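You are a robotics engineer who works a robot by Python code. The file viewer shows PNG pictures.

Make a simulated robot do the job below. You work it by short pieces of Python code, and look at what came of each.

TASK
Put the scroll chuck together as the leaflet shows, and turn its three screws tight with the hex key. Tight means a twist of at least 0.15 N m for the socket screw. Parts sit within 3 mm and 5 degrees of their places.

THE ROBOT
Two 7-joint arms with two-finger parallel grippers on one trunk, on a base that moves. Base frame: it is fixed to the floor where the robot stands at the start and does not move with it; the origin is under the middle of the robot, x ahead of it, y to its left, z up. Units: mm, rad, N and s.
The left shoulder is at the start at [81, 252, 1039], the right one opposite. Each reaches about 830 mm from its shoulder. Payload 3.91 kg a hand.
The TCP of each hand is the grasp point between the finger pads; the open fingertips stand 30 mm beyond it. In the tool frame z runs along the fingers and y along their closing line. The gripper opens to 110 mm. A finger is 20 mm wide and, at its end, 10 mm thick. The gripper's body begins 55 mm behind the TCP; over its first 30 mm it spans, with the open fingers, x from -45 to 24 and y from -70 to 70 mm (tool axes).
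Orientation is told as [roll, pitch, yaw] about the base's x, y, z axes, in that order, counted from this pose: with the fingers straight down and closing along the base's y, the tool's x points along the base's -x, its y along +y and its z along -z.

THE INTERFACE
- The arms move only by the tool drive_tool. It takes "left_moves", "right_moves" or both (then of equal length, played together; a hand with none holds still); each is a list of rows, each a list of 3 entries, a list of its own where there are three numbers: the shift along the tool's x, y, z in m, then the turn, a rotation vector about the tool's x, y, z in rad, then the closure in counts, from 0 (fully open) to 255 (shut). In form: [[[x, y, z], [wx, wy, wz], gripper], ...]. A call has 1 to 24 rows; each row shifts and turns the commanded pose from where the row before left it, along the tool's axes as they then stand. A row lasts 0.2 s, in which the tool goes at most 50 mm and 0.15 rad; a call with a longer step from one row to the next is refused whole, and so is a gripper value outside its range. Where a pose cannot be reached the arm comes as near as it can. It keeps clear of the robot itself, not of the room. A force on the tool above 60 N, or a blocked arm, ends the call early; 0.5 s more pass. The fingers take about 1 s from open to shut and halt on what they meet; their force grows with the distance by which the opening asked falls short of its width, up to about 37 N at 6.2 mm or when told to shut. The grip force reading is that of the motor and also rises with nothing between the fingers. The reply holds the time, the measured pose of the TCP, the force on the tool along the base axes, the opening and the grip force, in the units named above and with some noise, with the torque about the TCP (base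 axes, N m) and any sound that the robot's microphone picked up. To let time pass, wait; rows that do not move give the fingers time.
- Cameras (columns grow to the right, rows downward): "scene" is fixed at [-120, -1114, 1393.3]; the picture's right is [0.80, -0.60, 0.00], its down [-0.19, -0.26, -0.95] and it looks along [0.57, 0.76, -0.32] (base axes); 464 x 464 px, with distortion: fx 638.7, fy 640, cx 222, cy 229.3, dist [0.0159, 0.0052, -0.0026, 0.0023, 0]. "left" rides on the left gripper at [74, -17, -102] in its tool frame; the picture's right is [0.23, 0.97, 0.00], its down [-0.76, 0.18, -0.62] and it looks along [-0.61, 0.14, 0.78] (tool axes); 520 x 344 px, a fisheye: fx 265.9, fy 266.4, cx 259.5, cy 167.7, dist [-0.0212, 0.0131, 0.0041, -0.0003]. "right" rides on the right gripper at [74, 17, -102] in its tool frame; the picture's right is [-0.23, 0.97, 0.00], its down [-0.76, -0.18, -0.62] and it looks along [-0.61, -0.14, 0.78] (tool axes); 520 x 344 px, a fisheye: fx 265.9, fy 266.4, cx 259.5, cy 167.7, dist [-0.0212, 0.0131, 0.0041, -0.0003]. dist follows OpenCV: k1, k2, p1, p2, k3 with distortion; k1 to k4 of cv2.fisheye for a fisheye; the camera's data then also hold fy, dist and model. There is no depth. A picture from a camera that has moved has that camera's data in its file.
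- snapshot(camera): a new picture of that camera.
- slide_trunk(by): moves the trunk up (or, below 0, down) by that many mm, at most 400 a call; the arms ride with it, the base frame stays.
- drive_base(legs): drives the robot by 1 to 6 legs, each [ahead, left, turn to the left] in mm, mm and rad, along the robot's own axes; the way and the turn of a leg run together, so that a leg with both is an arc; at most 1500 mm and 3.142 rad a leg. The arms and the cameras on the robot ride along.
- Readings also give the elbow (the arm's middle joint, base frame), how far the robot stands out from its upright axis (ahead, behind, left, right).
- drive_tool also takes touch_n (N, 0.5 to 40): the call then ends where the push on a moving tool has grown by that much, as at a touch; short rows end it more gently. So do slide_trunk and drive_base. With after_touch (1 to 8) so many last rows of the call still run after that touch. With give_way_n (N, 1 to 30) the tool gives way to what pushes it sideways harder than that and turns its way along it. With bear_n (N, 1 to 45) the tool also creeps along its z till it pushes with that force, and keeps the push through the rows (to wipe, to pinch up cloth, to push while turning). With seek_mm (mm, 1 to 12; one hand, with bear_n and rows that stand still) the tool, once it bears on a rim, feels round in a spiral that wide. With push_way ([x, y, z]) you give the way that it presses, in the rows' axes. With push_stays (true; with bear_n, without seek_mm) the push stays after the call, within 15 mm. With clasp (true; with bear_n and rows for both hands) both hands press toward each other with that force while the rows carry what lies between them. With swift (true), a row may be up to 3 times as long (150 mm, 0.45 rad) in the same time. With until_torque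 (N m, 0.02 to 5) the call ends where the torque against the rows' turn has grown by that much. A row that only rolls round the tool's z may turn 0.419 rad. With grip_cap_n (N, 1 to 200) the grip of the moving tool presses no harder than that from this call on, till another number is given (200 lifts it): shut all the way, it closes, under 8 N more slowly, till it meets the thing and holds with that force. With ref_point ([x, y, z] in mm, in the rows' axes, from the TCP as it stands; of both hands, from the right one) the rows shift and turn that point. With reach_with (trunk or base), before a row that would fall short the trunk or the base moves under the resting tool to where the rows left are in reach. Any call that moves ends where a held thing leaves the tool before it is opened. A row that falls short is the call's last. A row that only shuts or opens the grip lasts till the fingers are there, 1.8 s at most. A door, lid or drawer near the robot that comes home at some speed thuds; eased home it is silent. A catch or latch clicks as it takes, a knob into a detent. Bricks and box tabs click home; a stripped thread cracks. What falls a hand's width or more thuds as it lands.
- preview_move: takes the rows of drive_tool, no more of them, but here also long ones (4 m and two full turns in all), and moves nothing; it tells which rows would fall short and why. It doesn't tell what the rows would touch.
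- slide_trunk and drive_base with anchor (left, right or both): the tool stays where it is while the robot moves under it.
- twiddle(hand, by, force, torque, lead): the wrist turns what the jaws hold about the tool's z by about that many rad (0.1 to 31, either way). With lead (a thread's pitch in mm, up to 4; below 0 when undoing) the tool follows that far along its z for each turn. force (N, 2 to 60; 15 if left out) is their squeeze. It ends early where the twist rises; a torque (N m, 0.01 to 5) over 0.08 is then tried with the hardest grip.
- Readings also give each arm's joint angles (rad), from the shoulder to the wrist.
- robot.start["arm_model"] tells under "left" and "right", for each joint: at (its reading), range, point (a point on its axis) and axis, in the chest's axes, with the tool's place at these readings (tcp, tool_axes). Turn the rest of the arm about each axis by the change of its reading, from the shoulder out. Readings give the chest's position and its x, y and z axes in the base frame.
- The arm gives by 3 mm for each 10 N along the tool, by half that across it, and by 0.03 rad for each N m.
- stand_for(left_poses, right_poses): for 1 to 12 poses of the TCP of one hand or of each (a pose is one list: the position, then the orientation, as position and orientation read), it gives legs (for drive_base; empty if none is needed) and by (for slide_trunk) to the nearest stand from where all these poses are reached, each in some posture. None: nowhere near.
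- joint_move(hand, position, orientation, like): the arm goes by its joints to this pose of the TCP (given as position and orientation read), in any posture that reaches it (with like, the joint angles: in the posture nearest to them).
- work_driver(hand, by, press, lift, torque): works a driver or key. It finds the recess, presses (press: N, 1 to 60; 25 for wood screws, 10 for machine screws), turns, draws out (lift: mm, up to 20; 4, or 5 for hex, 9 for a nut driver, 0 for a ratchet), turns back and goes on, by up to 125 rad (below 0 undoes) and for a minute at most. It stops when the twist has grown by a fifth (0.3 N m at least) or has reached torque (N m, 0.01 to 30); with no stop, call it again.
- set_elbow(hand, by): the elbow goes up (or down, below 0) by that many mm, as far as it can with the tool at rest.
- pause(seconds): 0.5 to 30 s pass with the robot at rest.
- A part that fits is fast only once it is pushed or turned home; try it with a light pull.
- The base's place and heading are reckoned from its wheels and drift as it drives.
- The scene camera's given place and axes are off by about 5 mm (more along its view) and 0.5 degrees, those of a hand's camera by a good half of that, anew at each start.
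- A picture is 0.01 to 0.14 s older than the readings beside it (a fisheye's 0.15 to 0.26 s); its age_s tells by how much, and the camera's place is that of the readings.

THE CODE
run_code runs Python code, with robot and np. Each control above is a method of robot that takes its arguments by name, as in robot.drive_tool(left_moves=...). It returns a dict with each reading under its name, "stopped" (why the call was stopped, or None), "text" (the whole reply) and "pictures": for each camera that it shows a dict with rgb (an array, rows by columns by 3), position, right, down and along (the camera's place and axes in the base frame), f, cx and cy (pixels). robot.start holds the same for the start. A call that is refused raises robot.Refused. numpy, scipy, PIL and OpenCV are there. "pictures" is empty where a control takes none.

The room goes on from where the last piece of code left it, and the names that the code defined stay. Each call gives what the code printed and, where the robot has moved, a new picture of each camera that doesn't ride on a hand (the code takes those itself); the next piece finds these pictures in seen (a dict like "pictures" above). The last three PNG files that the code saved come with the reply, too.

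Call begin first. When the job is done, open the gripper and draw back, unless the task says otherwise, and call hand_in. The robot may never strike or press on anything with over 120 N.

Request:
begin()

```text
The code runs in /workdir/runs/start0.
time_s: 0.0
left_position: [497.3, 89.3, 1201.8]
left_orientation: [0.0, 0.0, 0.0]
left_wrist_force: [0.5, 0.1, 0.6]
left_torque: [0.01, 0.0, -0.02]
left_gripper_width: 109.8
left_grip_force: 0.1
left_joint angles: [2.838, 0.262, -1.527, 1.154, -1.018, 2.011, -2.108]
left_elbow: [335.0, 308.4, 1248.4]
right_position: [350.0, -253.9, 1163.5]
right_orientation: [0.002, 0.0, 0.0]
right_wrist_force: [-0.2, 0.4, 0.1]
right_torque: [-0.02, 0.02, 0.0]
right_gripper_width: 109.9
right_grip_force: 0.1
right_joint angles: [0.429, 2.365, 0.852, 1.93, -0.62, 1.714, -2.285]
right_elbow: [141.7, -468.8, 1284.6]
trunk travel left (down, up): [-300.0, 214.0]
robot x, y, heading: [0.8, 1.2, 0.002]
stands out: [547.0, 316.0, 379.0, 549.0]
chest position: [64.7, 0.8, 1049.6]
chest axes: [[0.8328, 0.0, -0.5536], [0.0, 1.0, 0.0], [0.5536, 0.0, 0.8328]]
at 0 s; pictures: scene
```

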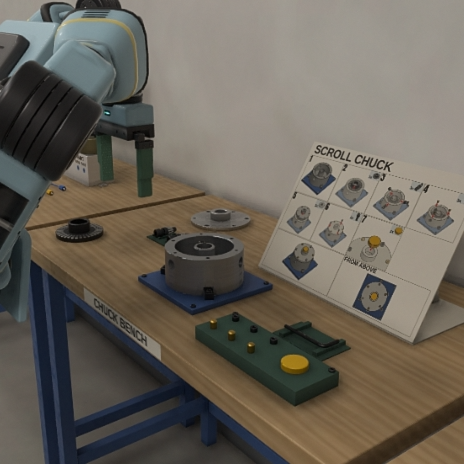

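```python
from PIL import Image
import cv2, json
print({k:(v if k not in('pictures',) else list(v.keys())) for k,v in robot.start.items() if k!='text'})
for c in ['left','right']:
    r=robot.snapshot(camera=c)
    p=r['pictures'][c]
    print({k:v for k,v in p.items() if k!='rgb'})
    Image.fromarray(p['rgb']).resize((1040,688),Image.LANCZOS).save(c+'.png')
p=robot.start['pictures']['scene']
print({k:v for k,v in p.items() if k!='rgb'})
Image.fromarray(p['rgb']).resize((1392,1392),Image.LANCZOS).save('scene.png')
```

```text
{'stopped': None, 'time_s': 0.0, 'left_position': [497.3, 89.3, 1201.8], 'left_orientation': [0.0, 0.0, 0.0], 'left_wrist_force': [0.5, 0.1, 0.6], 'left_torque': [0.01, 0.0, -0.02], 'left_gripper_width': 109.8, 'left_grip_force': 0.1, 'left_joint angles': [2.838, 0.262, -1.527, 1.154, -1.018, 2.011, -2.108], 'left_elbow': [335.0, 308.4, 1248.4], 'right_position': [350.0, -253.9, 1163.5], 'right_orientation': [0.002, 0.0, 0.0], 'right_wrist_force': [-0.2, 0.4, 0.1], 'right_torque': [-0.02, 0.02, 0.0], 'right_gripper_width': 109.9, 'right_grip_force': 0.1, 'right_joint angles': [0.429, 2.365, 0.852, 1.93, -0.62, 1.714, -2.285], 'right_elbow': [141.7, -468.8, 1284.6], 'trunk travel left (down, up)': [-300.0, 214.0], 'robot x, y, heading': [0.8, 1.2, 0.002], 'stands out': [547.0, 316.0, 379.0, 549.0], 'chest position': [64.7, 0.8, 1049.6], 'chest axes': [[0.8328, 0.0, -0.5536], [0.0, 1.0, 0.0], [0.5536, 0.0, 0.8328]], 'pictures': ['scene', 'right', 'left'], 'arm_model': {'left': {'at': [2.83791, 0.26215, -1.52786, 1.15384, -1.017, 2.00992, -2.10783], 'range': [[-1.15192, 2.96706], [-0.40143, 2.56563], [-2.56563, 2.56563], [0.03491, 2.51327], [-2.86234, 2.86234], [-2.00713, 2.00713], [-3.00197, 3.00197]], 'point': [[20.0, 182.0, 0.0], [20.0, 252.0, 0.0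], [48.8, 277.9, 92.0], [117.2, 309.3, 314.5], [139.5, 251.7, 396.7], [170.9, 89.4, 524.3], [201.3, 89.4, 478.5]], 'axis': [[0.0, -1.0, 0.0], [-0.9543, 0.0, 0.299], [-0.2888, -0.2592, -0.9216], [0.9567, -0.0415, -0.2881], [-0.1503, 0.7772, -0.611], [0.7152, 0.5122, 0.4756], [-0.5539, 0.0003, 0.8326]], 'slides': [False, False, False, False, False, False, False], 'tcp': [276.1, 89.3, 366.2], 'tool_axes': [[-0.8326, -0.0007, -0.5539], [-0.0004, 1.0, -0.0006], [0.5539, -0.0003, -0.8326]]}, 'right': {'at': [0.42848, 2.36405, 0.85102, 1.93051, -0.62012, 1.71391, -2.28394], 'range': [[-1.15192, 2.96706], [-0.40143, 2.56563], [-2.56563, 2.56563], [0.03491, 2.51327], [-2.86234, 2.86234], [-2.00713, 2.00713], [-3.00197, 3.00197]], 'point': [[20.0, -182.0, 0.0], [20.0, -252.0, 0.0], [-9.6, -322.0, 64.7], [-67.1, -469.4, 238.3], [-26.2, -409.8, 311.4], [69.9, -253.5, 411.1], [100.4, -253.5, 365.3]], 'axis': [[0.0, -1.0, 0.0], [-0.9096, 0.0, -0.4156], [-0.2962, -0.7015, 0.6482], [-0.8762, 0.4698, 0.1081], [0.4602, 0.7486, 0.4773], [-0.6297, 0.6542, -0.4188], [0.5538, 0.0, -0.8327]], 'slides': [False, False, False, False, False, False, False], 'tcp': [175.2, -253.5, 252.9], 'tool_axes': [[-0.8327, 0.0, -0.5538], [0.0, 1.0, 0.0], [0.5538, 0.0, -0.8327]]}}}
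{'position': array([ 422.4,   72.5, 1305.4]), 'right': array([-0.2291,  0.9734,  0.001 ]), 'down': array([0.7609, 0.1784, 0.6239]), 'along': array([ 0.607 ,  0.1436, -0.7816]), 'f': 265.9, 'cx': 259.5, 'cy': 167.7, 'fy': 266.4, 'dist': array([-0.0212,  0.0131,  0.0041, -0.0003]), 'model': 'fisheye', 'age_s': 0.228}
{'position': array([ 276.1, -236.2, 1265. ]), 'right': array([ 2.259e-01,  9.741e-01, -3.000e-04]), 'down': array([ 0.7629, -0.1768,  0.6219]), 'along': array([ 0.6058, -0.1406, -0.7831]), 'f': 265.9, 'cx': 259.5, 'cy': 167.7, 'fy': 266.4, 'dist': array([-0.0212,  0.0131,  0.0041, -0.0003]), 'model': 'fisheye', 'age_s': 0.184}
{'position': array([ -120. , -1114. ,  1393.3]), 'right': array([ 0.8, -0.6,  0. ]), 'down': array([-0.1942, -0.2589, -0.9462]), 'along': array([ 0.5677,  0.7569, -0.3237]), 'f': 638.7, 'cx': 222.0, 'cy': 229.3, 'fy': 640.0, 'dist': array([ 0.0159,  0.0052, -0.0026,  0.0023,  0.    ]), 'model': 'radial', 'age_s': 0.089}
at 0 s; pictures: left.png, right.png, scene.png
```

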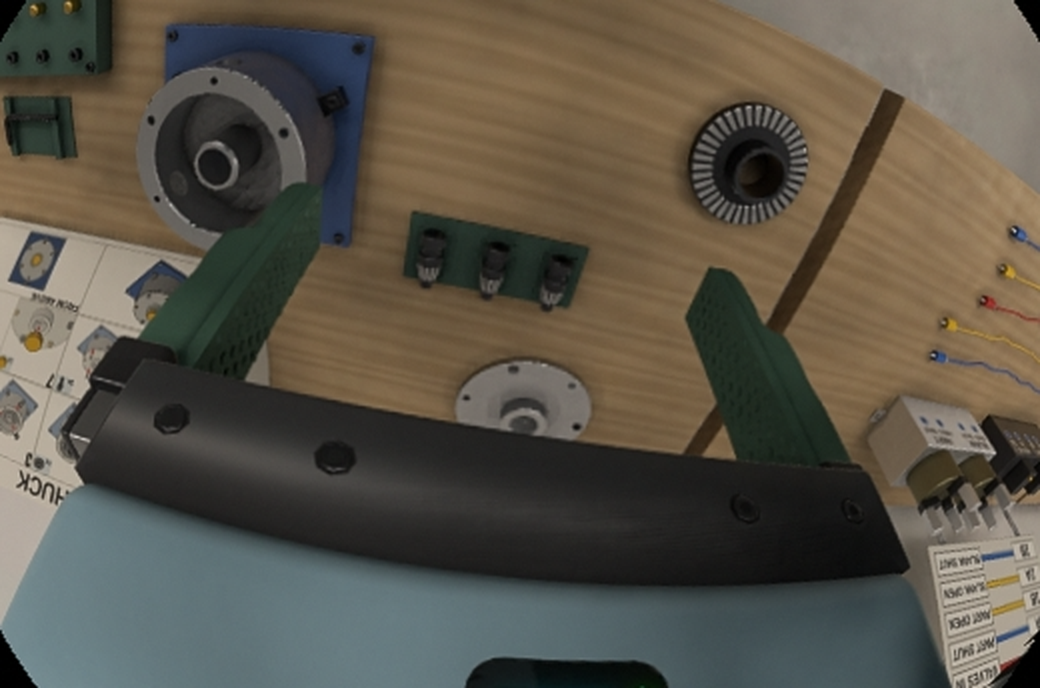

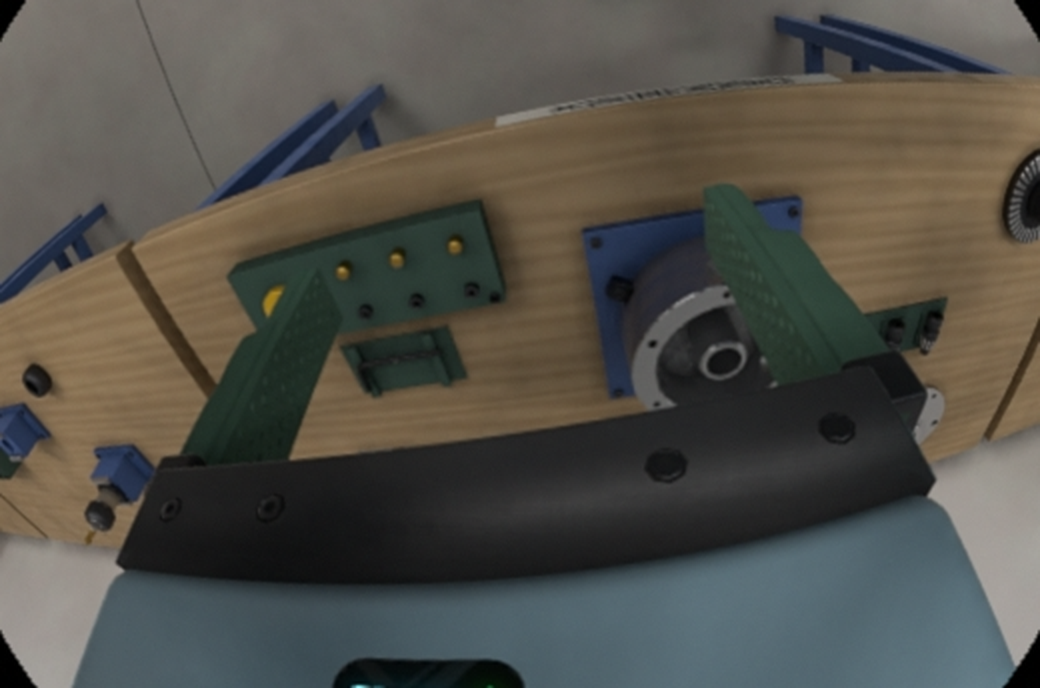

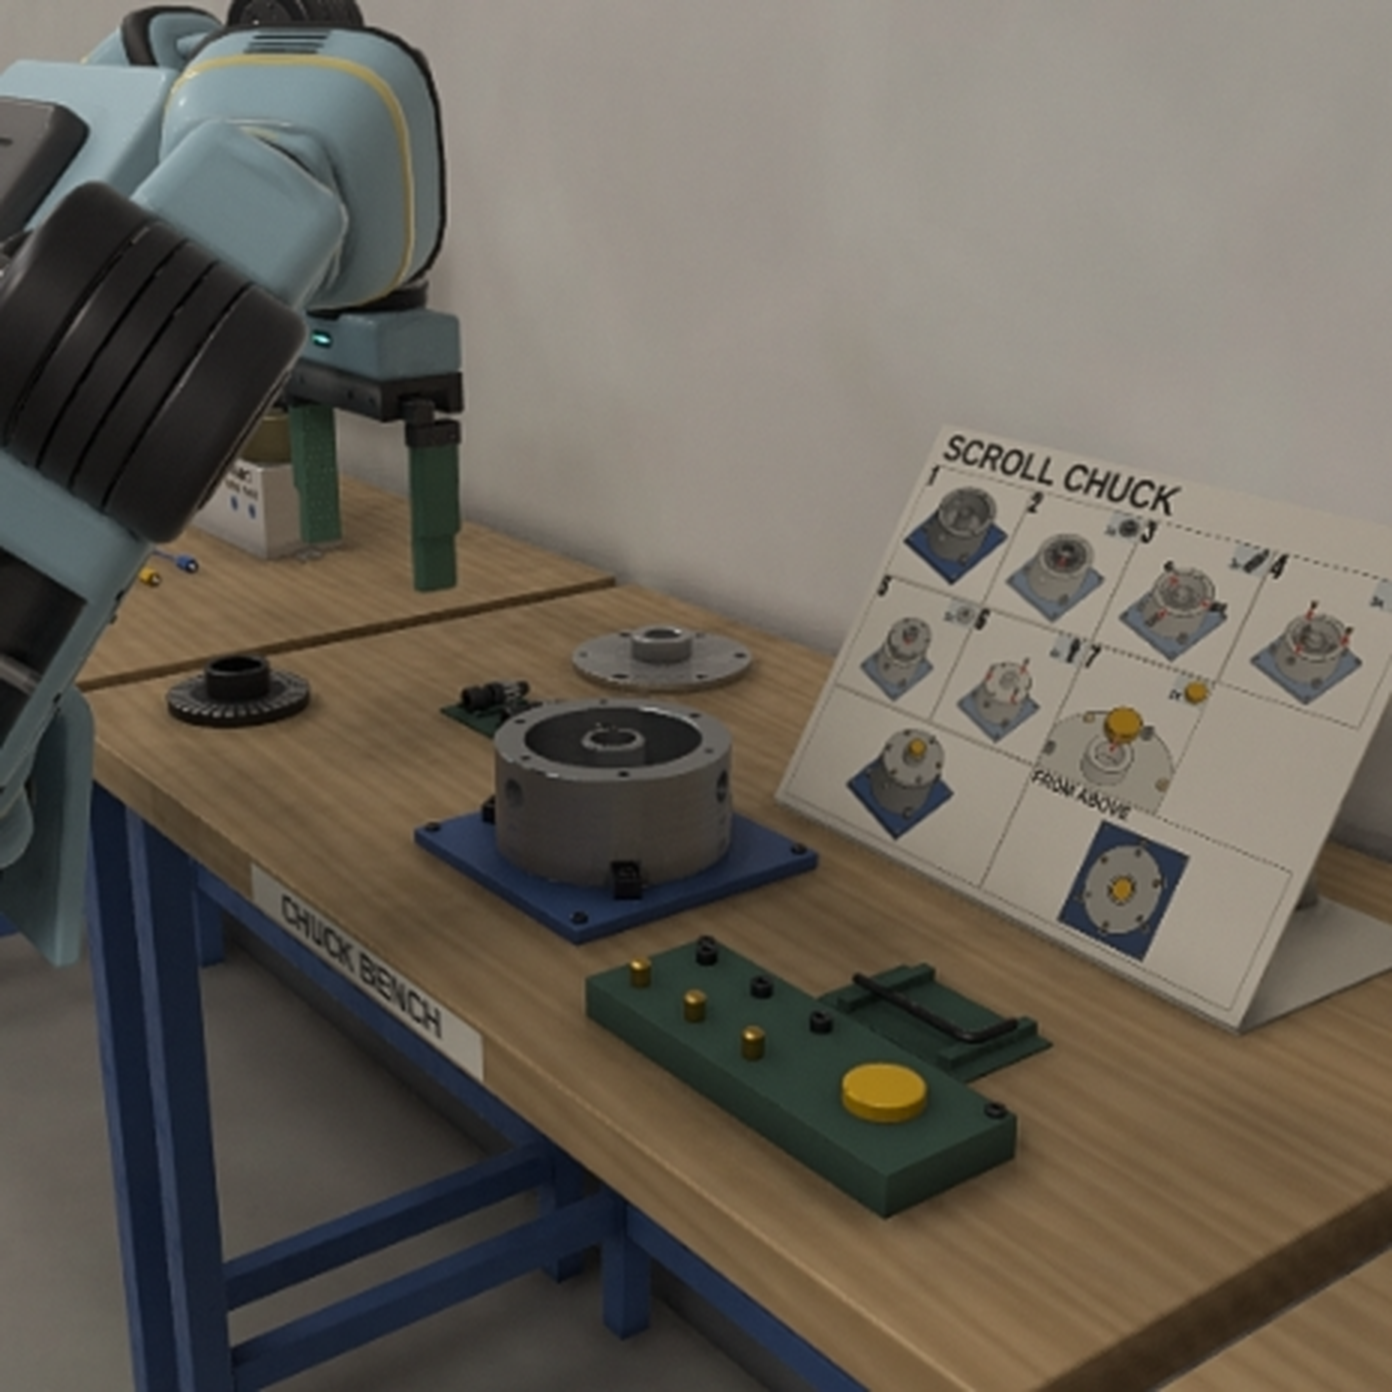

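```python
src = r'''
import numpy as np, cv2
from PIL import Image, ImageDraw
from scipy.spatial.transform import Rotation as Rot
R0=np.diag([-1.,1,-1])
def o2R(o): return Rot.from_euler('xyz',o).as_matrix()@R0
def R2o(R): return Rot.from_matrix(R@R0.T).as_euler('xyz')
def camR(p):
    M=np.array([p['right'],p['down'],p['along']],float).T
    u,s,vt=np.linalg.svd(M); return u@vt
def Kof(p): return np.array([[p['f'],0,p['cx']],[0,p.get('fy',p['f']),p['cy']],[0,0,1.]])
def proj(p,X):
    X=np.atleast_2d(np.array(X,float)); c=(X-p['position'])@camR(p)
    if p['model']=='fisheye':
        r=np.hypot(c[:,0],c[:,1]); th=np.arctan2(r,c[:,2]); k=p['dist']
        td=th*(1+k[0]*th**2+k[1]*th**4+k[2]*th**6+k[3]*th**8)
        s=td/np.maximum(r,1e-9)
        return np.stack([p['f']*c[:,0]*s+p['cx'],p['fy']*c[:,1]*s+p['cy']],1)
    uv,_=cv2.projectPoints(c.reshape(-1,1,3),np.zeros(3),np.zeros(3),Kof(p),np.array(p['dist'],float))
    return uv.reshape(-1,2)
def ray(p,uv):
    uv=np.atleast_2d(np.array(uv,float))
    if p['model']=='fisheye':
        x=(uv[:,0]-p['cx'])/p['f']; y=(uv[:,1]-p['cy'])/p['fy']; td=np.hypot(x,y); th=td.copy(); k=p['dist']
        for _ in range(20):
            f=th*(1+k[0]*th**2+k[1]*th**4+k[2]*th**6+k[3]*th**8)-td
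            df=1+3*k[0]*th**2+5*k[1]*th**4+7*k[2]*th**6+9*k[3]*th**8
            th=th-f/df
        s=np.sin(th)/np.maximum(td,1e-9); d=np.stack([x*s,y*s,np.cos(th)],1)
    else:
        n=cv2.undistortPoints(uv.reshape(-1,1,2),Kof(p),np.array(p['dist'],float)).reshape(-1,2)
        d=np.c_[n,np.ones(len(n))]; d/=np.linalg.norm(d,axis=1)[:,None]
    return d@camR(p).T
def onz(p,uv,z):
    d=ray(p,uv); t=(z-p['position'][2])/d[:,2]; return np.squeeze(p['position']+d*t[:,None])
def tri(obs):
    A=np.zeros((3,3)); b=np.zeros(3)
    for p,uv in obs:
        d=ray(p,uv)[0]; M=np.eye(3)-np.outer(d,d); A+=M; b+=M@p['position']
    X=np.linalg.solve(A,b)
    return X,[np.round(proj(p,X)[0]-uv,1) for p,uv in obs]
def ortho(p,c,ex,ey,w,h,s):
    # image: right along ex, down along ey, centre c, size w,h mm, s px per mm
    W,H=int(w*s),int(h*s)
    u,v=np.meshgrid((np.arange(W)-W/2)/s,(np.arange(H)-H/2)/s)
    X=np.array(c,float)+u.reshape(-1,1)*np.array(ex,float)+v.reshape(-1,1)*np.array(ey,float)
    uv=proj(p,X).reshape(H,W,2).astype(np.float32)
    return cv2.remap(p['rgb'],uv[...,0],uv[...,1],cv2.INTER_CUBIC)
def top(p,c,w,h=None,s=4,grid=10,gain=1.0):
    # top view: up = +x, left = +y
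    h=h or w
    im=ortho(p,c,[0,-1,0],[-1,0,0],w,h,s)
    im=np.clip(255*(im/255.)**(1/gain),0,255).astype(np.uint8)
    I=Image.fromarray(im); d=ImageDraw.Draw(I,'RGBA'); W,H=I.size
    if grid:
        for y in np.arange(np.ceil((c[1]-w/2)/grid)*grid,c[1]+w/2,grid):
            u=W/2-(y-c[1])*s; d.line([(u,0),(u,H)],fill=(0,255,255,45)); d.text((u+2,2),'%d'%y,fill=(255,255,0,255))
        for x in np.arange(np.ceil((c[0]-h/2)/grid)*grid,c[0]+h/2,grid):
            v=H/2-(x-c[0])*s; d.line([(0,v),(W,v)],fill=(0,255,255,45)); d.text((2,v+2),'%d'%x,fill=(255,255,0,255))
    return I
def crop(p,u0,v0,u1,v1,s=6,gain=1.0,grid=10,marks=None):
    im=p['rgb']
    W,H=int((u1-u0)*s),int((v1-v0)*s)
    u,v=np.meshgrid(u0+np.arange(W)/s,v0+np.arange(H)/s)
    im=cv2.remap(im,u.astype(np.float32),v.astype(np.float32),cv2.INTER_CUBIC)
    im=np.clip(255*(im/255.)**(1/gain),0,255).astype(np.uint8)
    I=Image.fromarray(im); d=ImageDraw.Draw(I,'RGBA')
    if grid:
        for x in range(int(np.ceil(u0/grid)*grid),int(u1),grid):
            d.line([((x-u0)*s,0),((x-u0)*s,H)],fill=(0,255,255,35)); d.text(((x-u0)*s+2,2),str(x),fill=(255,255,0,255))
        for y in range(int(np.ceil(v0/grid)*grid),int(v1),grid):
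            d.line([(0,(y-v0)*s),(W,(y-v0)*s)],fill=(0,255,255,35)); d.text((2,(y-v0)*s+2),str(y),fill=(255,255,0,255))
    if marks is not None:
        for (x,y) in np.atleast_2d(marks):
            a,b=(x-u0)*s,(y-v0)*s; d.ellipse([a-1.5,b-1.5,a+1.5,b+1.5],fill=(255,0,0,255))
    return I
def hcat(ims):
    W=sum(i.size[0] for i in ims); H=max(i.size[1] for i in ims); I=Image.new('RGB',(W,H)); x=0
    for i in ims: I.paste(i,(x,0)); x+=i.size[0]
    return I
def vcat(ims):
    H=sum(i.size[1] for i in ims); W=max(i.size[0] for i in ims); I=Image.new('RGB',(W,H)); y=0
    for i in ims: I.paste(i,(0,y)); y+=i.size[1]
    return I
'''
open('geo.py','w').write(src); exec(src)
np.set_printoptions(precision=2,suppress=True,linewidth=160)
S0=robot.start['pictures']['scene']; L0=robot.start['pictures']['left']; Rr0=robot.start['pictures']['right']
print('post',tri([(S0,(613/3,738/3)),(L0,(215/2,165/2)),(Rr0,(723/2,361/2))]))
print('plate bolt near right',tri([(S0,(579/3,917/3)),(L0,(173/2,36/2)),(Rr0,(596/2,243/2))]))
print('plate bolt near left',tri([(S0,(432/3,827/3)),(L0,(358/2,48/2)),(Rr0,(794/2,212/2))]))
print('scroll',tri([(S0,(237/3,663/3)),(L0,(760/2,175/2))]))
print('cover',tri([(S0,(661/3,635/3)),(L0,(522/2,420/2))]))
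print('pin',tri([(S0,(640/3,963/3)),(Rr0,(455/2,245/2))]))
for n,uv in dict(bl=(777,800),br=(1240,1030),tl=(943,427)).items(): print(n,onz(S0,np.array(uv)/3,900), onz(S0,np.array(uv)/3,950))
r=robot.snapshot(camera='left'); print(r.keys()); print(r['text'])
```

```text
post (array([ 582.85, -130.15,  948.28]), [array([ 3.8, -1.9]), array([ 0.7, -3.3]), array([ 1.6, -1.8])])
plate bolt near right (array([ 493.86, -218.66,  874.86]), [array([ 4.4, -1.7]), array([ 1. , -3.1]), array([ 1.3, -1.6])])
plate bolt near left (array([494.48, -38.98, 874.38]), [array([ 4.4, -1.5]), array([ 1.9, -3.1]), array([ 0.6, -2. ])])
scroll (array([512.73, 314.91, 894.54]), [array([ 3.1, -0.1]), array([ 3. , -2.9])])
cover (array([851.44, 180.3 , 894.23]), [array([ 1.9, -1.9]), array([ 1.3, -2.8])])
pin (array([ 455.12, -328.65,  899.05]), [array([ 2.1, -1.4]), array([ 0.3, -2.7])])
bl [ 664.61 -193.52  900.  ] [ 585.09 -286.82  950.  ]
br [ 653.79 -581.06  900.  ] [ 575.36 -635.08  950.  ]
tl [1670.38  666.61  900.  ] [1488.91  486.13  950.  ]
dict_keys(['stopped', 'text', 'taken', 'pictures'])
taken
at 0 s; pictures: none, as the robot has not moved
```

```python
src2=r'''
ST={'last':robot.start}
GR={'left':0,'right':0}
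def upd(r):
    if 'left_position' in r: ST['last']=r
    return r
def pose(h):
    r=ST['last']; return np.array(r[h+'_position'],float),o2R(r[h+'_orientation'])
def brief(h,r=None):
    r=r or ST['last']
    print(h,'t',r['time_s'],'pos',r[h+'_position'],'ori',r[h+'_orientation'],'F',r[h+'_wrist_force'],'T',r[h+'_torque'],'w',r[h+'_gripper_width'],'gf',r[h+'_grip_force'],'stop',r['stopped'])
    for k in r:
        if 'sound' in k or 'heard' in k: print('   ',k,r[k])
def mkrows(p,R,pt,Rt,g,step=40,astep=0.13,n=None):
    pt=np.array(pt,float); w=Rot.from_matrix(R.T@Rt).as_rotvec()
    n=n or max(1,int(np.ceil(max(np.linalg.norm(pt-p)/step,np.linalg.norm(w)/astep))))
    rows=[]
    for i in range(n):
        Ri=R@Rot.from_rotvec(w*i/n).as_matrix()
        rows.append([list(map(float,Ri.T@(pt-p)/n/1000)),list(map(float,w/n)),int(g)])
    return rows
def still(g,n=1): return [[[0,0,0],[0,0,0],int(g)] for _ in range(n)]
def drive(h,rows,**kw):
    r=upd(robot.drive_tool(**{h+'_moves':rows},**kw)); GR[h]=rows[-1][2]; return r
def toR(o):
    o=np.array(o,float); return o if o.shape==(3,3) else o2R(o)
def goto(h,pt=None,o=None,g=None,step=40,astep=0.13,hold=0,quiet=False,**kw):
    p,R=pose(h); Rt=R if o is None else toR(o); pt=p if pt is None else pt
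    g=GR[h] if g is None else g
    rows=mkrows(p,R,pt,Rt,g,step,astep)+still(g,hold)
    for i in range(0,len(rows),24):
        r=drive(h,rows[i:i+24],**kw)
        if r['stopped']: break
    if not quiet or r['stopped']: brief(h)
    return r
def rel(h,d,g=None,step=40,hold=0,quiet=False,**kw):
    p,R=pose(h); return goto(h,p+np.array(d,float),None,g,step,hold=hold,quiet=quiet,**kw)
def prev(h,pt,o):
    p,R=pose(h); r=robot.preview_move(**{h+'_moves':mkrows(p,R,pt,toR(o),GR[h],n=12)}); print(r['text']); return r
def grip(h,g,n=2,**kw):
    r=drive(h,still(g,n),**kw); brief(h); return r
def w2g(w): return int(round(np.clip(255*(1-w/110.),0,255)))
def snap(c):
    p=robot.snapshot(camera=c)['pictures'][c]
    if c!='scene': p['tcp']=pose(c)
    return p
def show(p,name,s=2,rot=False,gain=1.0):
    im=np.clip(255*(p['rgb']/255.)**(1/gain),0,255).astype(np.uint8)
    I=Image.fromarray(im); I=I.resize((int(I.size[0]*s),int(I.size[1]*s)),Image.LANCZOS)
    if rot: I=I.rotate(180)
    I.save(name)
def joints(h): print(h,ST['last'][h+'_joint angles'],'elbow',ST['last'][h+'_elbow'],'trunk',ST['last']['trunk travel left (down, up)'])
'''
open('mot.py','w').write(src2); exec(src2)
prev('right',[560,-340,1130],[0,-0.7,0])
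```

```text
every row is in reach
at 0 s; pictures: scene
```

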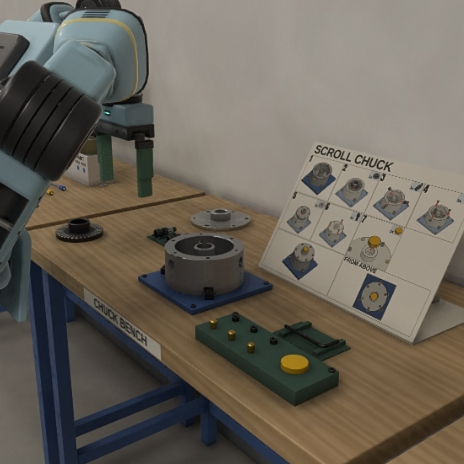

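```python
goto('right',[660,-335,1130],[0,-0.75,0],hold=2)
p=snap('right'); LF=[p]
show(p,'a.png',2.5,True)
joints('right')
```

```text
right t 2.5 pos [662.3, -335.6, 1132.6] ori [-0.004, -0.745, 0.004] F [0.0, 0.6, 0.4] T [0.01, 0.0, -0.04] w 109.9 gf 0.1 stop None
right [-0.026, 2.424, 0.785, 1.463, -1.3, 0.963, -2.548] elbow [252.0, -455.0, 1244.2] trunk [-300.0, 214.0]
at 2 s; pictures: scene, a.png
```

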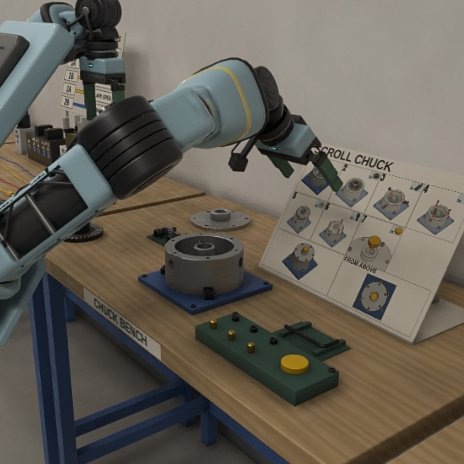

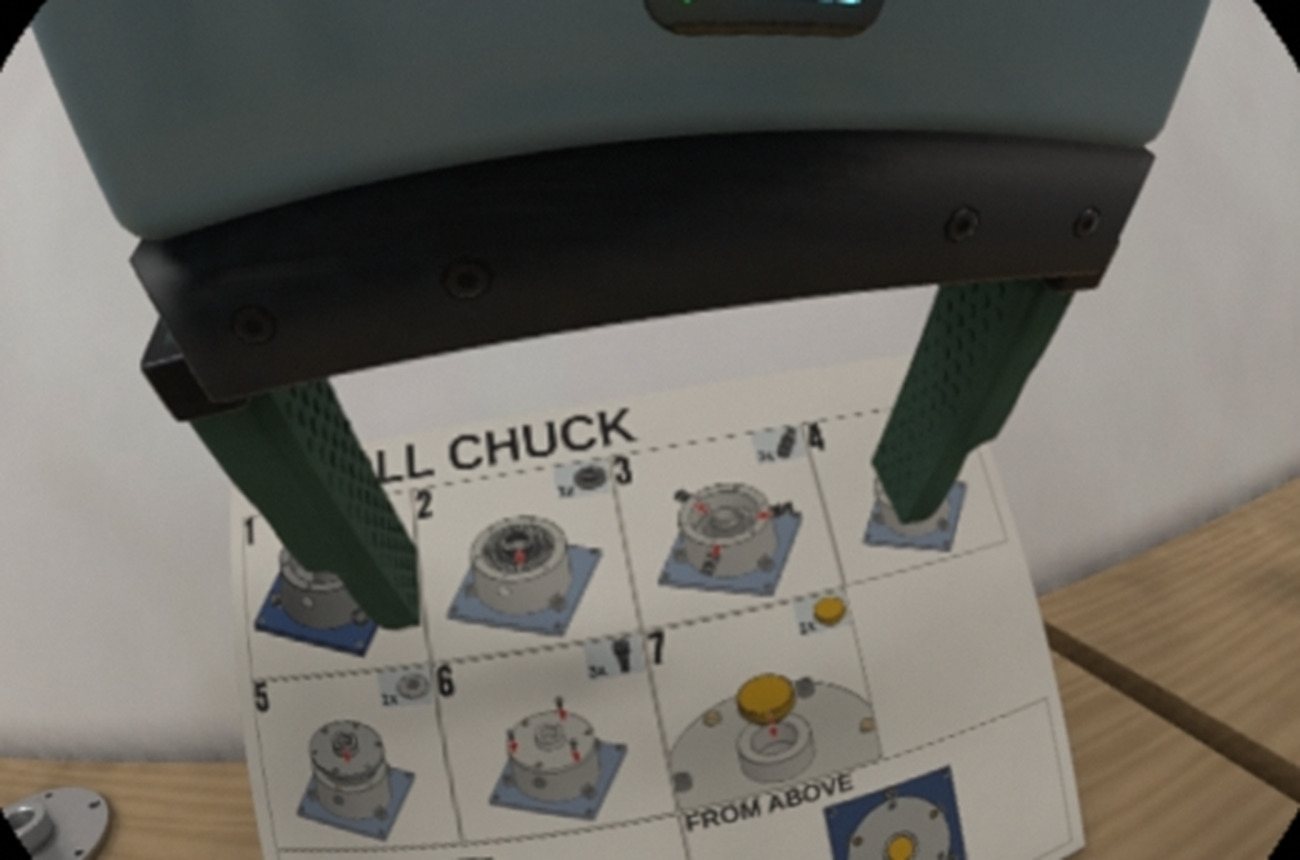

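```python
def un(u,v,s=2.5): return (520-u/s-0.5,344-v/s-0.5)
pts=[]
for a,b in [((1034,503),(424,503)),((1148,532),(624,470)),((1278,567),(816,438)),((984,620),(446,681)),((1093,656),(657,648)),((885,586),(262,697)),((1122,888),(900,848))]:
    X,e=tri([(S0,(a[0]/3-.33,a[1]/3-.33)),(LF[0],un(*b))]); pts.append(X); print(X,e)
pts=np.array(pts); c=pts.mean(0); n=np.linalg.svd(pts-c)[2][2]; n*=np.sign(-n[0]); print(c,n)
LC,LN=c,n
```

```text
[ 833.65 -253.17 1095.77] [array([ 0.1, -1.1]), array([-0.6, -1.8])]
[ 837.59 -346.9  1093.84] [array([ 0.1, -1. ]), array([-0.5, -1.6])]
[ 839.36 -443.81 1091.51] [array([ 0.2, -1.1]), array([-0.4, -1.5])]
[ 798.89 -248.93 1020.62] [array([ 0.9, -1.7]), array([-0.2, -3.5])]
[ 799.08 -344.07 1019.03] [array([ 0.8, -1.5]), array([-0.3, -2.9])]
[ 792.78 -158.65 1025.47] [array([ 1.1, -1.8]), array([ 0.1, -3.8])]
[ 737.99 -433.59  907.28] [array([ 1.9, -1.8]), array([ 0.1, -3.7])]
[ 805.62 -318.44 1036.22] [-0.88 -0.03  0.48]
at 2 s; pictures: none, as the robot has not moved
```

```python
LU=np.cross(LN,[0,-1,0]); LU/=np.linalg.norm(LU); LU*=np.sign(LU[2]); LR=np.cross(LU,LN); print(LU,LR)
def leafpt(y,z):
    x=LC[0]-(LN[1]*(y-LC[1])+LN[2]*(z-LC[2]))/LN[0]; return np.array([x,y,z])
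def lookleaf(y,z,o=[0,-0.75,0],cl=35):
    R=o2R(o); T=leafpt(y,z)
    # fingertip centre above the target
    tip=T+LN*cl+LU*22
    goto('right',tip-R[:,2]*30,o,hold=2)
    p=snap('right'); LF.append(p)
    return Image.fromarray(np.clip(ortho(p,T,LR,-LU,110,100,6)*1.35,0,255).astype(np.uint8))
ims=[lookleaf(y,1060) for y in (-300,-395,-490)]
hcat(ims).save('a.png')
```

```text
[0.48 0.   0.88] [ 0.02 -1.   -0.01]
right t 4.2 pos [755.9, -308.5, 1119.5] ori [-0.001, -0.762, 0.001] F [-0.1, -0.3, 0.4] T [0.0, 0.0, -0.01] w 109.9 gf 0.0 stop None
right t 5.2 pos [771.0, -373.1, 1117.8] ori [0.009, -0.752, 0.0] F [0.7, 0.0, -0.1] T [0.04, 0.01, 0.02] w 109.9 gf 0.0 stop None
right t 6.2 pos [771.7, -406.5, 1116.9] ori [0.006, -0.755, -0.011] F [-0.2, 0.0, -0.1] T [0.0, -0.01, 0.03] w 109.9 gf 0.0 stop None
at 6 s; pictures: scene, a.png
```

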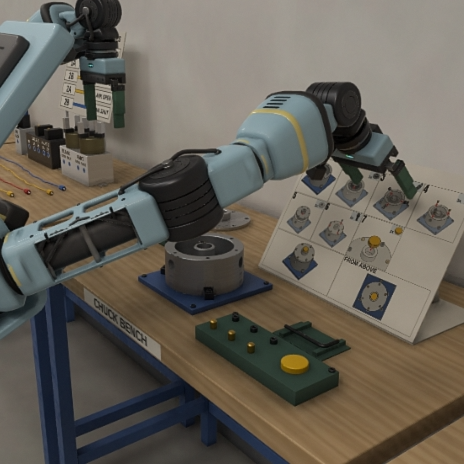

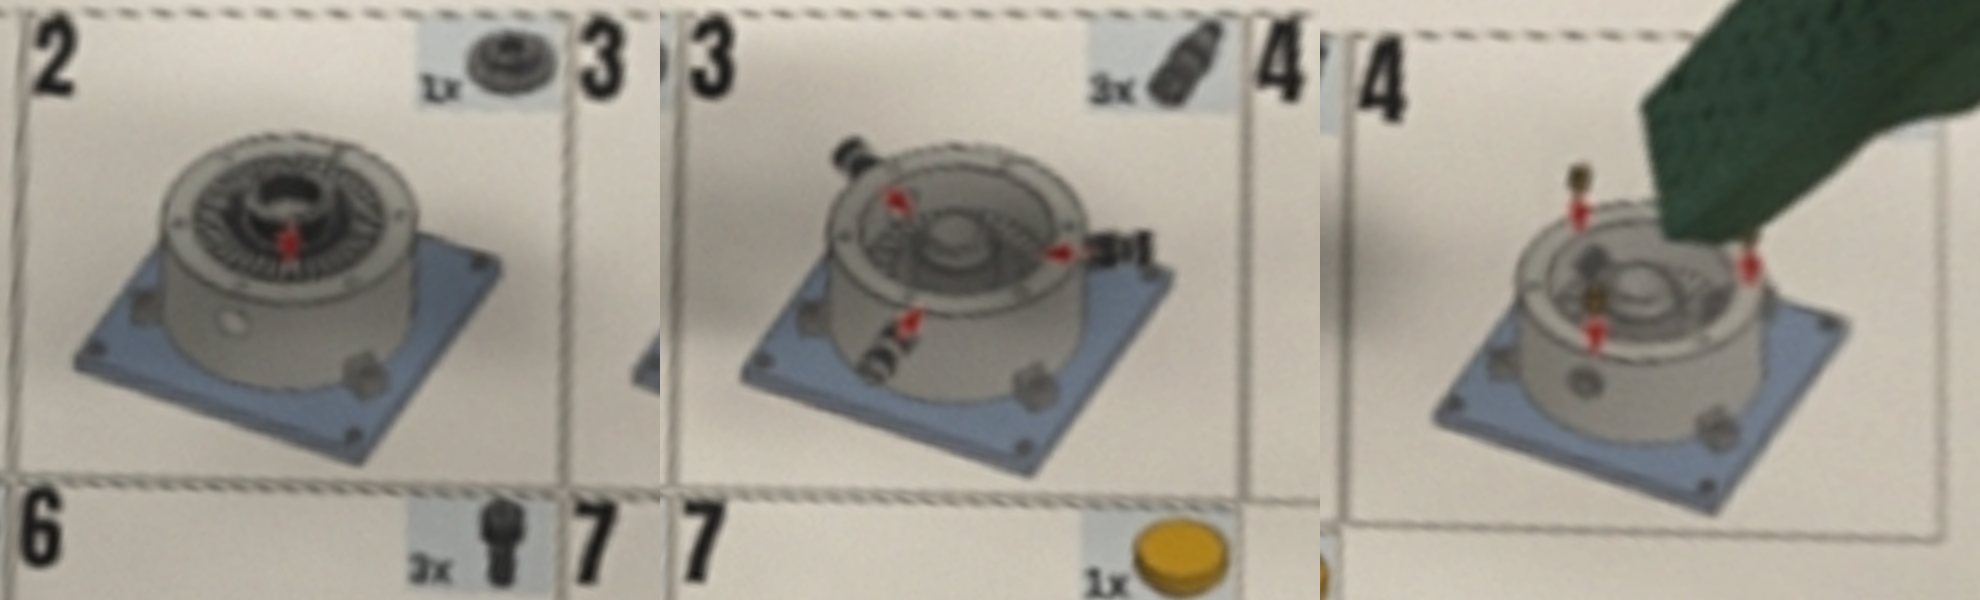

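```python
print(ST['last']['text']); print(ST['last'].keys())
for y in (-300,-395,-490):
    R=o2R([0,-0.75,0]); print(leafpt(y,1060)+LN*35+LU*22-R[:,2]*30)
```

```text
time_s: 6.2
left_position: [497.0, 89.4, 1201.9]
left_orientation: [0.0, 0.0, 0.0]
left_wrist_force: [0.3, -0.4, -0.6]
left_torque: [-0.02, -0.02, 0.02]
left_gripper_width: 109.8
left_grip_force: 0.1
left_joint angles: [2.84, 0.26, -1.527, 1.15, -1.018, 2.012, -2.108]
left_elbow: [334.6, 310.8, 1247.4]
right_position: [771.7, -406.5, 1116.9]
right_orientation: [0.006, -0.755, -0.011]
right_wrist_force: [-0.2, 0.0, -0.1]
right_torque: [0.0, -0.01, 0.03]
right_gripper_width: 109.9
right_grip_force: 0.0
right_joint angles: [-0.565, 2.557, 1.429, 0.703, -1.504, 1.147, -3.011]
right_elbow: [349.4, -414.0, 1149.8]
right hand out of reach, approached as far as the arm can: row 1 (row 1: joint 2, 7 at its end (1 is at the shoulder); short by 7.0 mm and 0.0 rad)
right joints allow a turn about the tool's z of: [5.934, 0.0]
trunk travel left (down, up): [-300.0, 214.0]
robot x, y, heading: [0.8, 1.2, 0.002]
stands out: [800.0, 316.0, 378.0, 480.0]
chest position: [64.2, -0.8, 1048.1]
chest axes: [[0.8323, 0.0, -0.5543], [0.0, 1.0, -0.0001], [0.5543, 0.0001, 0.8323]]
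dict_keys(['stopped', 'text', 'time_s', 'left_position', 'left_orientation', 'left_wrist_force', 'left_torque', 'left_gripper_width', 'left_grip_force', 'left_joint angles', 'left_elbow', 'right_position', 'right_orientation', 'right_wrist_force', 'right_torque', 'right_gripper_width', 'right_grip_force', 'right_joint angles', 'right_elbow', 'right hand out of reach, approached as far as the arm can', "right joints allow a turn about the tool's z of", 'trunk travel left (down, up)', 'robot x, y, heading', 'stands out', 'chest position', 'chest axes', 'pictures'])
[ 777.14 -300.99 1117.95]
[ 780.2  -395.99 1117.95]
[ 783.26 -490.99 1117.95]
at 6 s; pictures: none, as the robot has not moved
```

```python
STD={'stopped','text','time_s','pictures','trunk travel left (down, up)','robot x, y, heading','stands out','chest position','chest axes'}|{h+'_'+k for h in('left','right') for k in('position','orientation','wrist_force','torque','gripper_width','grip_force','joint angles','elbow')}
def upd(r):
    if 'left_position' in r: ST['last']=r
    for k in r:
        if k not in STD and k!='arm_model' and 'joints allow' not in k: print('  !!',k,':',r[k])
    return r
AM=robot.start['arm_model']
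def chest(r=None):
    r=r or ST['last']; return np.array(r['chest position'],float),np.array(r['chest axes'],float).T
def fk(h,q,ch=None,links=False):
    m=AM[h]; Rw=np.eye(3); t=np.zeros(3); P=[];A=[]
    for i in range(7):
        a=np.array(m['axis'][i]); a=a/np.linalg.norm(a); pt=np.array(m['point'][i])
        P.append(Rw@pt+t); A.append(Rw@a)
        Ri=Rot.from_rotvec(a*(q[i]-m['at'][i])).as_matrix()
        t=Rw@(pt-Ri@pt)+t; Rw=Rw@Ri
    p=Rw@np.array(m['tcp'])+t; R=Rw@np.array(m['tool_axes']).T
    cp,cR=ch or chest()
    if links: return cp+cR@p,cR@R,cp+np.array(P)@cR.T,np.array(A)@cR.T
    return cp+cR@p,cR@R
for h in('left','right'):
    p,R,P,A=fk(h,ST['last'][h+'_joint angles'],links=True); print(p,R2o(R),pose(h)[0]); print(P)
goto('right',[700,-330,1110],[0,-0.6,0],hold=1)
upd(robot.set_elbow(hand='right',by=-80)); joints('right')
```

```text
[ 496.83   88.3  1201.2 ] [ 0. -0.  0.] [ 497.    89.4 1201.9]
[[  80.85  181.2  1037.  ]
 [  80.85  251.2  1036.99]
 [ 155.73  276.9  1097.79]
 [ 335.72  307.82 1245.49]
 [ 399.76  250.38 1301.79]
 [ 496.56   88.32 1391.09]
 [ 496.58   88.34 1336.12]]
[ 772.27 -406.74 1116.31] [ 0.   -0.75 -0.01] [ 771.7 -406.5 1116.9]
[[  80.85 -182.8  1037.03]
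 [  80.85 -252.8  1037.04]
 [ 156.9  -307.85 1070.9 ]
 [ 351.15 -411.64 1152.53]
 [ 445.72 -430.12 1188.35]
 [ 642.24 -406.57 1254.9 ]
 [ 679.89 -406.64 1214.77]]
right t 7.5 pos [703.9, -329.0, 1105.9] ori [-0.006, -0.597, 0.004] F [-0.7, 0.5, 0.2] T [-0.03, -0.02, 0.02] w 109.9 gf 0.1 stop None
right [-0.831, 2.505, 2.07, 1.161, -1.984, 1.625, -2.723] elbow [354.6, -430.3, 1097.6] trunk [-300.0, 214.0]
at 9 s; pictures: scene
```

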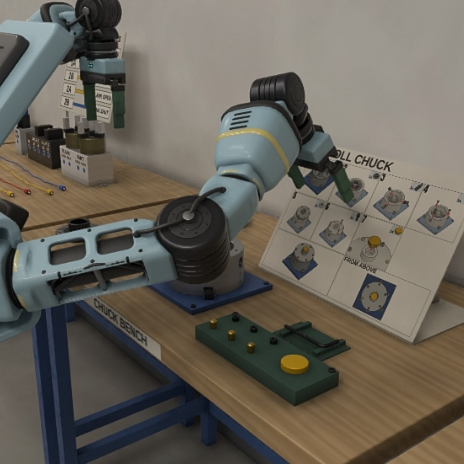

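```python
upd(robot.set_elbow(hand='right',by=60))
ims=[lookleaf(y,985,cl=40) for y in (-205,-300,-395)]
hcat(ims).save('a.png')
ims=[lookleaf(-440,910,[0,-0.6,0],cl=55)]
rel('right',[-10,0,40],quiet=True)
ims+=[lookleaf(-255,915,[0,-0.6,0],cl=75)]
hcat(ims).save('b.png'); joints('right')
```

```text
!! right hand out of reach, approached as far as the arm can : row 4 (row 4: joint 2 at its end (1 is at the shoulder); short by 19.0 mm and 0.017 rad)
right t 11.9 pos [726.0, -225.1, 1052.3] ori [-0.002, -0.729, -0.004] F [0.1, 0.4, 0.4] T [0.0, 0.0, 0.0] w 109.9 gf 0.0 stop None
  !! left_mean force : [-0.25, -0.17, -0.22]
  !! right_mean force : [0.15, -0.41, -0.13]
right t 12.9 pos [731.6, -298.9, 1044.9] ori [0.001, -0.752, -0.003] F [-0.5, 0.0, 0.0] T [-0.03, 0.0, -0.01] w 109.9 gf 0.2 stop None
  !! left_mean force : [-0.34, 0.32, -0.08]
  !! right_mean force : [0.22, -0.64, -0.07]
right t 14.1 pos [735.3, -399.0, 1045.8] ori [0.001, -0.752, -0.003] F [0.5, 0.4, -0.6] T [-0.01, -0.01, -0.02] w 109.9 gf 0.1 stop None
  !! left_mean force : [-0.31, 0.22, 0.2]
  !! right_mean force : [-0.45, 0.07, -0.12]
right t 15.4 pos [687.4, -440.2, 980.5] ori [0.004, -0.596, 0.002] F [0.6, -0.3, 0.0] T [-0.01, 0.03, 0.01] w 109.9 gf 0.0 stop None
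  !! left_mean force : [0.03, -0.03, 0.01]
  !! right_mean force : [-0.07, 0.39, -0.05]
right t 18.1 pos [664.8, -258.1, 995.1] ori [-0.002, -0.598, 0.002] F [0.1, 0.9, 0.1] T [-0.03, 0.0, 0.03] w 109.9 gf 0.0 stop None
right [-0.787, 2.372, 1.606, 1.592, -1.866, 1.337, -2.292] elbow [336.3, -462.0, 1096.5] trunk [-300.0, 214.0]
at 18 s; pictures: scene, a.png, b.png
```

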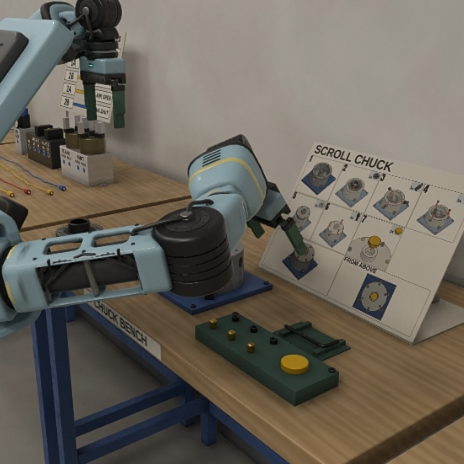

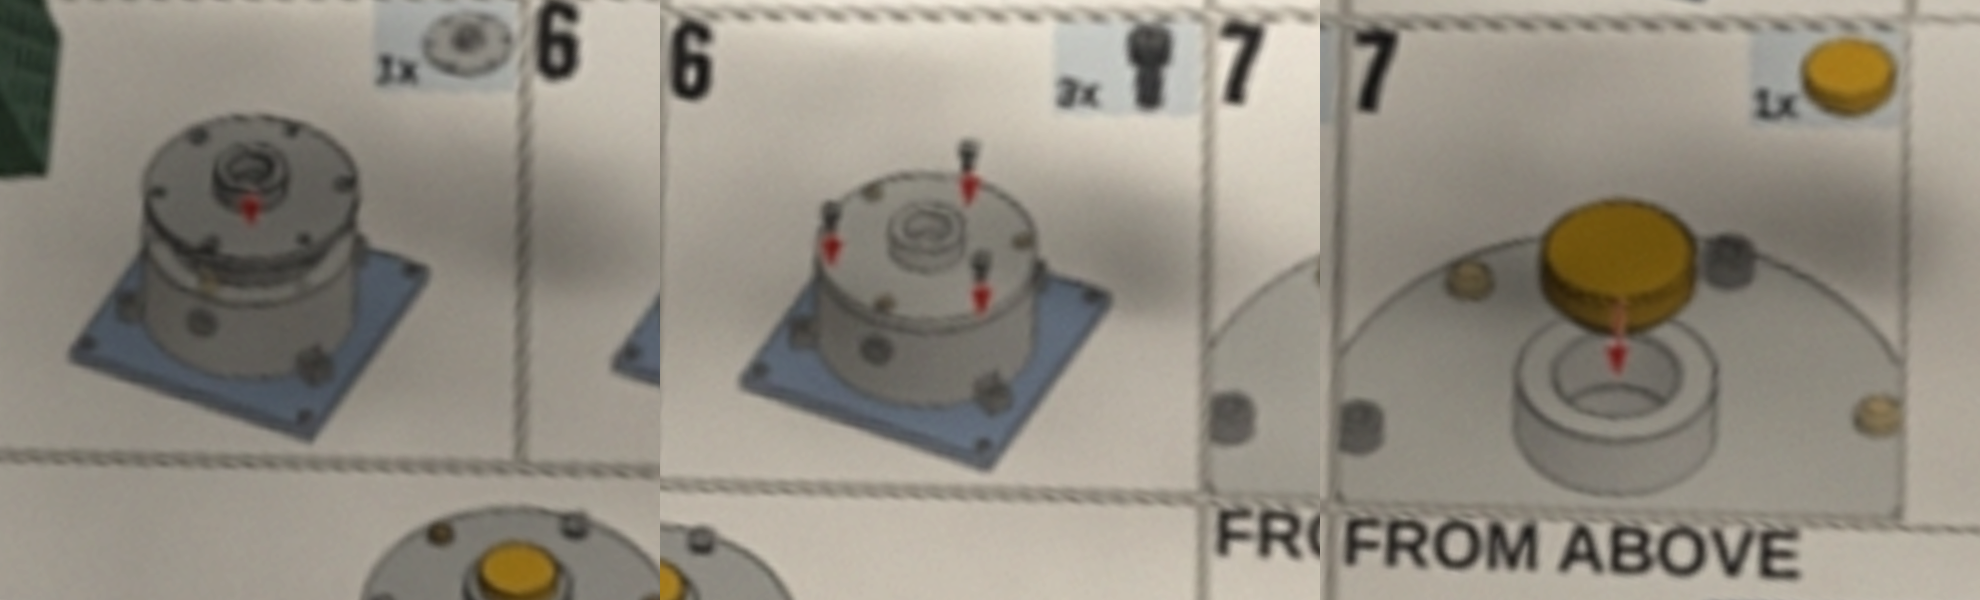

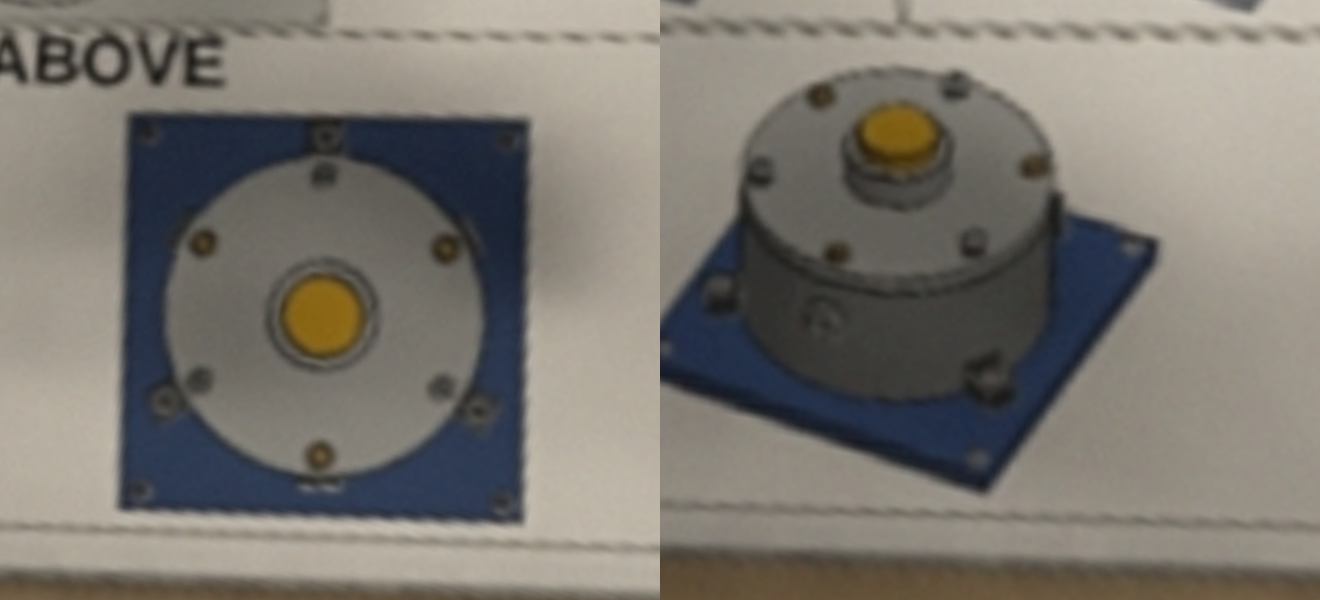

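```python
def upd(r):
    if 'left_position' in r: ST['last']=r
    for k in r:
        if k not in STD and k!='arm_model' and 'joints allow' not in k and 'mean force' not in k: print('  !!',k,':',r[k])
    return r
goto('right',[600,-320,1100],[0,-0.3,0],quiet=True)
goto('right',[480,-330,1120],[0,0,0],hold=1)
CH=[(ST['last']['trunk travel left (down, up)'],chest())]
for i in range(2):
    r=upd(robot.slide_trunk(by=100)); CH.append((r['trunk travel left (down, up)'],chest())); print(CH[-1]); brief('left'); brief('right'); joints('left'); joints('right')
```

```text
right t 20.7 pos [482.2, -329.2, 1119.8] ori [-0.005, 0.001, -0.01] F [0.8, -0.1, -0.6] T [0.03, -0.02, 0.01] w 109.9 gf 0.0 stop None
([-400.0, 114.0], (array([  46.2,   -0.9, 1145.9]), array([[ 0.89,  0.  ,  0.45],
       [ 0.  ,  1.  , -0.  ],
       [-0.45,  0.  ,  0.89]])))
left t 22.5 pos [498.0, 89.2, 1300.5] ori [0.0, 0.002, 0.002] F [-1.0, 0.4, -0.9] T [0.01, 0.03, 0.02] w 109.8 gf 0.0 stop None
right t 22.5 pos [481.6, -328.7, 1221.1] ori [-0.009, 0.004, -0.011] F [-0.1, 0.0, 0.0] T [-0.01, 0.01, -0.03] w 109.9 gf 0.0 stop None
left [2.723, 0.223, -1.571, 1.056, -1.026, 2.011, -2.182] elbow [322.3, 297.0, 1348.3] trunk [-400.0, 114.0]
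right [-0.047, 2.402, 0.82, 1.52, -0.878, 1.703, -2.597] elbow [209.3, -461.7, 1353.8] trunk [-400.0, 114.0]
([-500.0, 14.0], (array([  -1.9,   -0.4, 1251.4]), array([[ 0.98,  0.  ,  0.19],
       [ 0.  ,  1.  ,  0.  ],
       [-0.19, -0.  ,  0.98]])))
left t 24.2 pos [500.0, 89.5, 1398.9] ori [-0.002, 0.004, 0.001] F [-0.1, 0.6, 0.6] T [-0.02, 0.01, 0.01] w 109.8 gf 0.0 stop None
right t 24.2 pos [484.2, -327.2, 1318.3] ori [-0.006, 0.012, -0.009] F [-0.2, -0.6, 1.2] T [-0.01, -0.02, -0.02] w 109.9 gf 0.2 stop None
left [2.402, 0.113, -1.646, 0.796, -1.084, 2.007, -2.372] elbow [285.1, 259.3, 1448.6] trunk [-500.0, 14.0]
right [-0.401, 2.546, 0.698, 1.323, -0.798, 1.634, -2.744] elbow [192.5, -420.7, 1472.5] trunk [-500.0, 14.0]
at 24 s; pictures: scene
```

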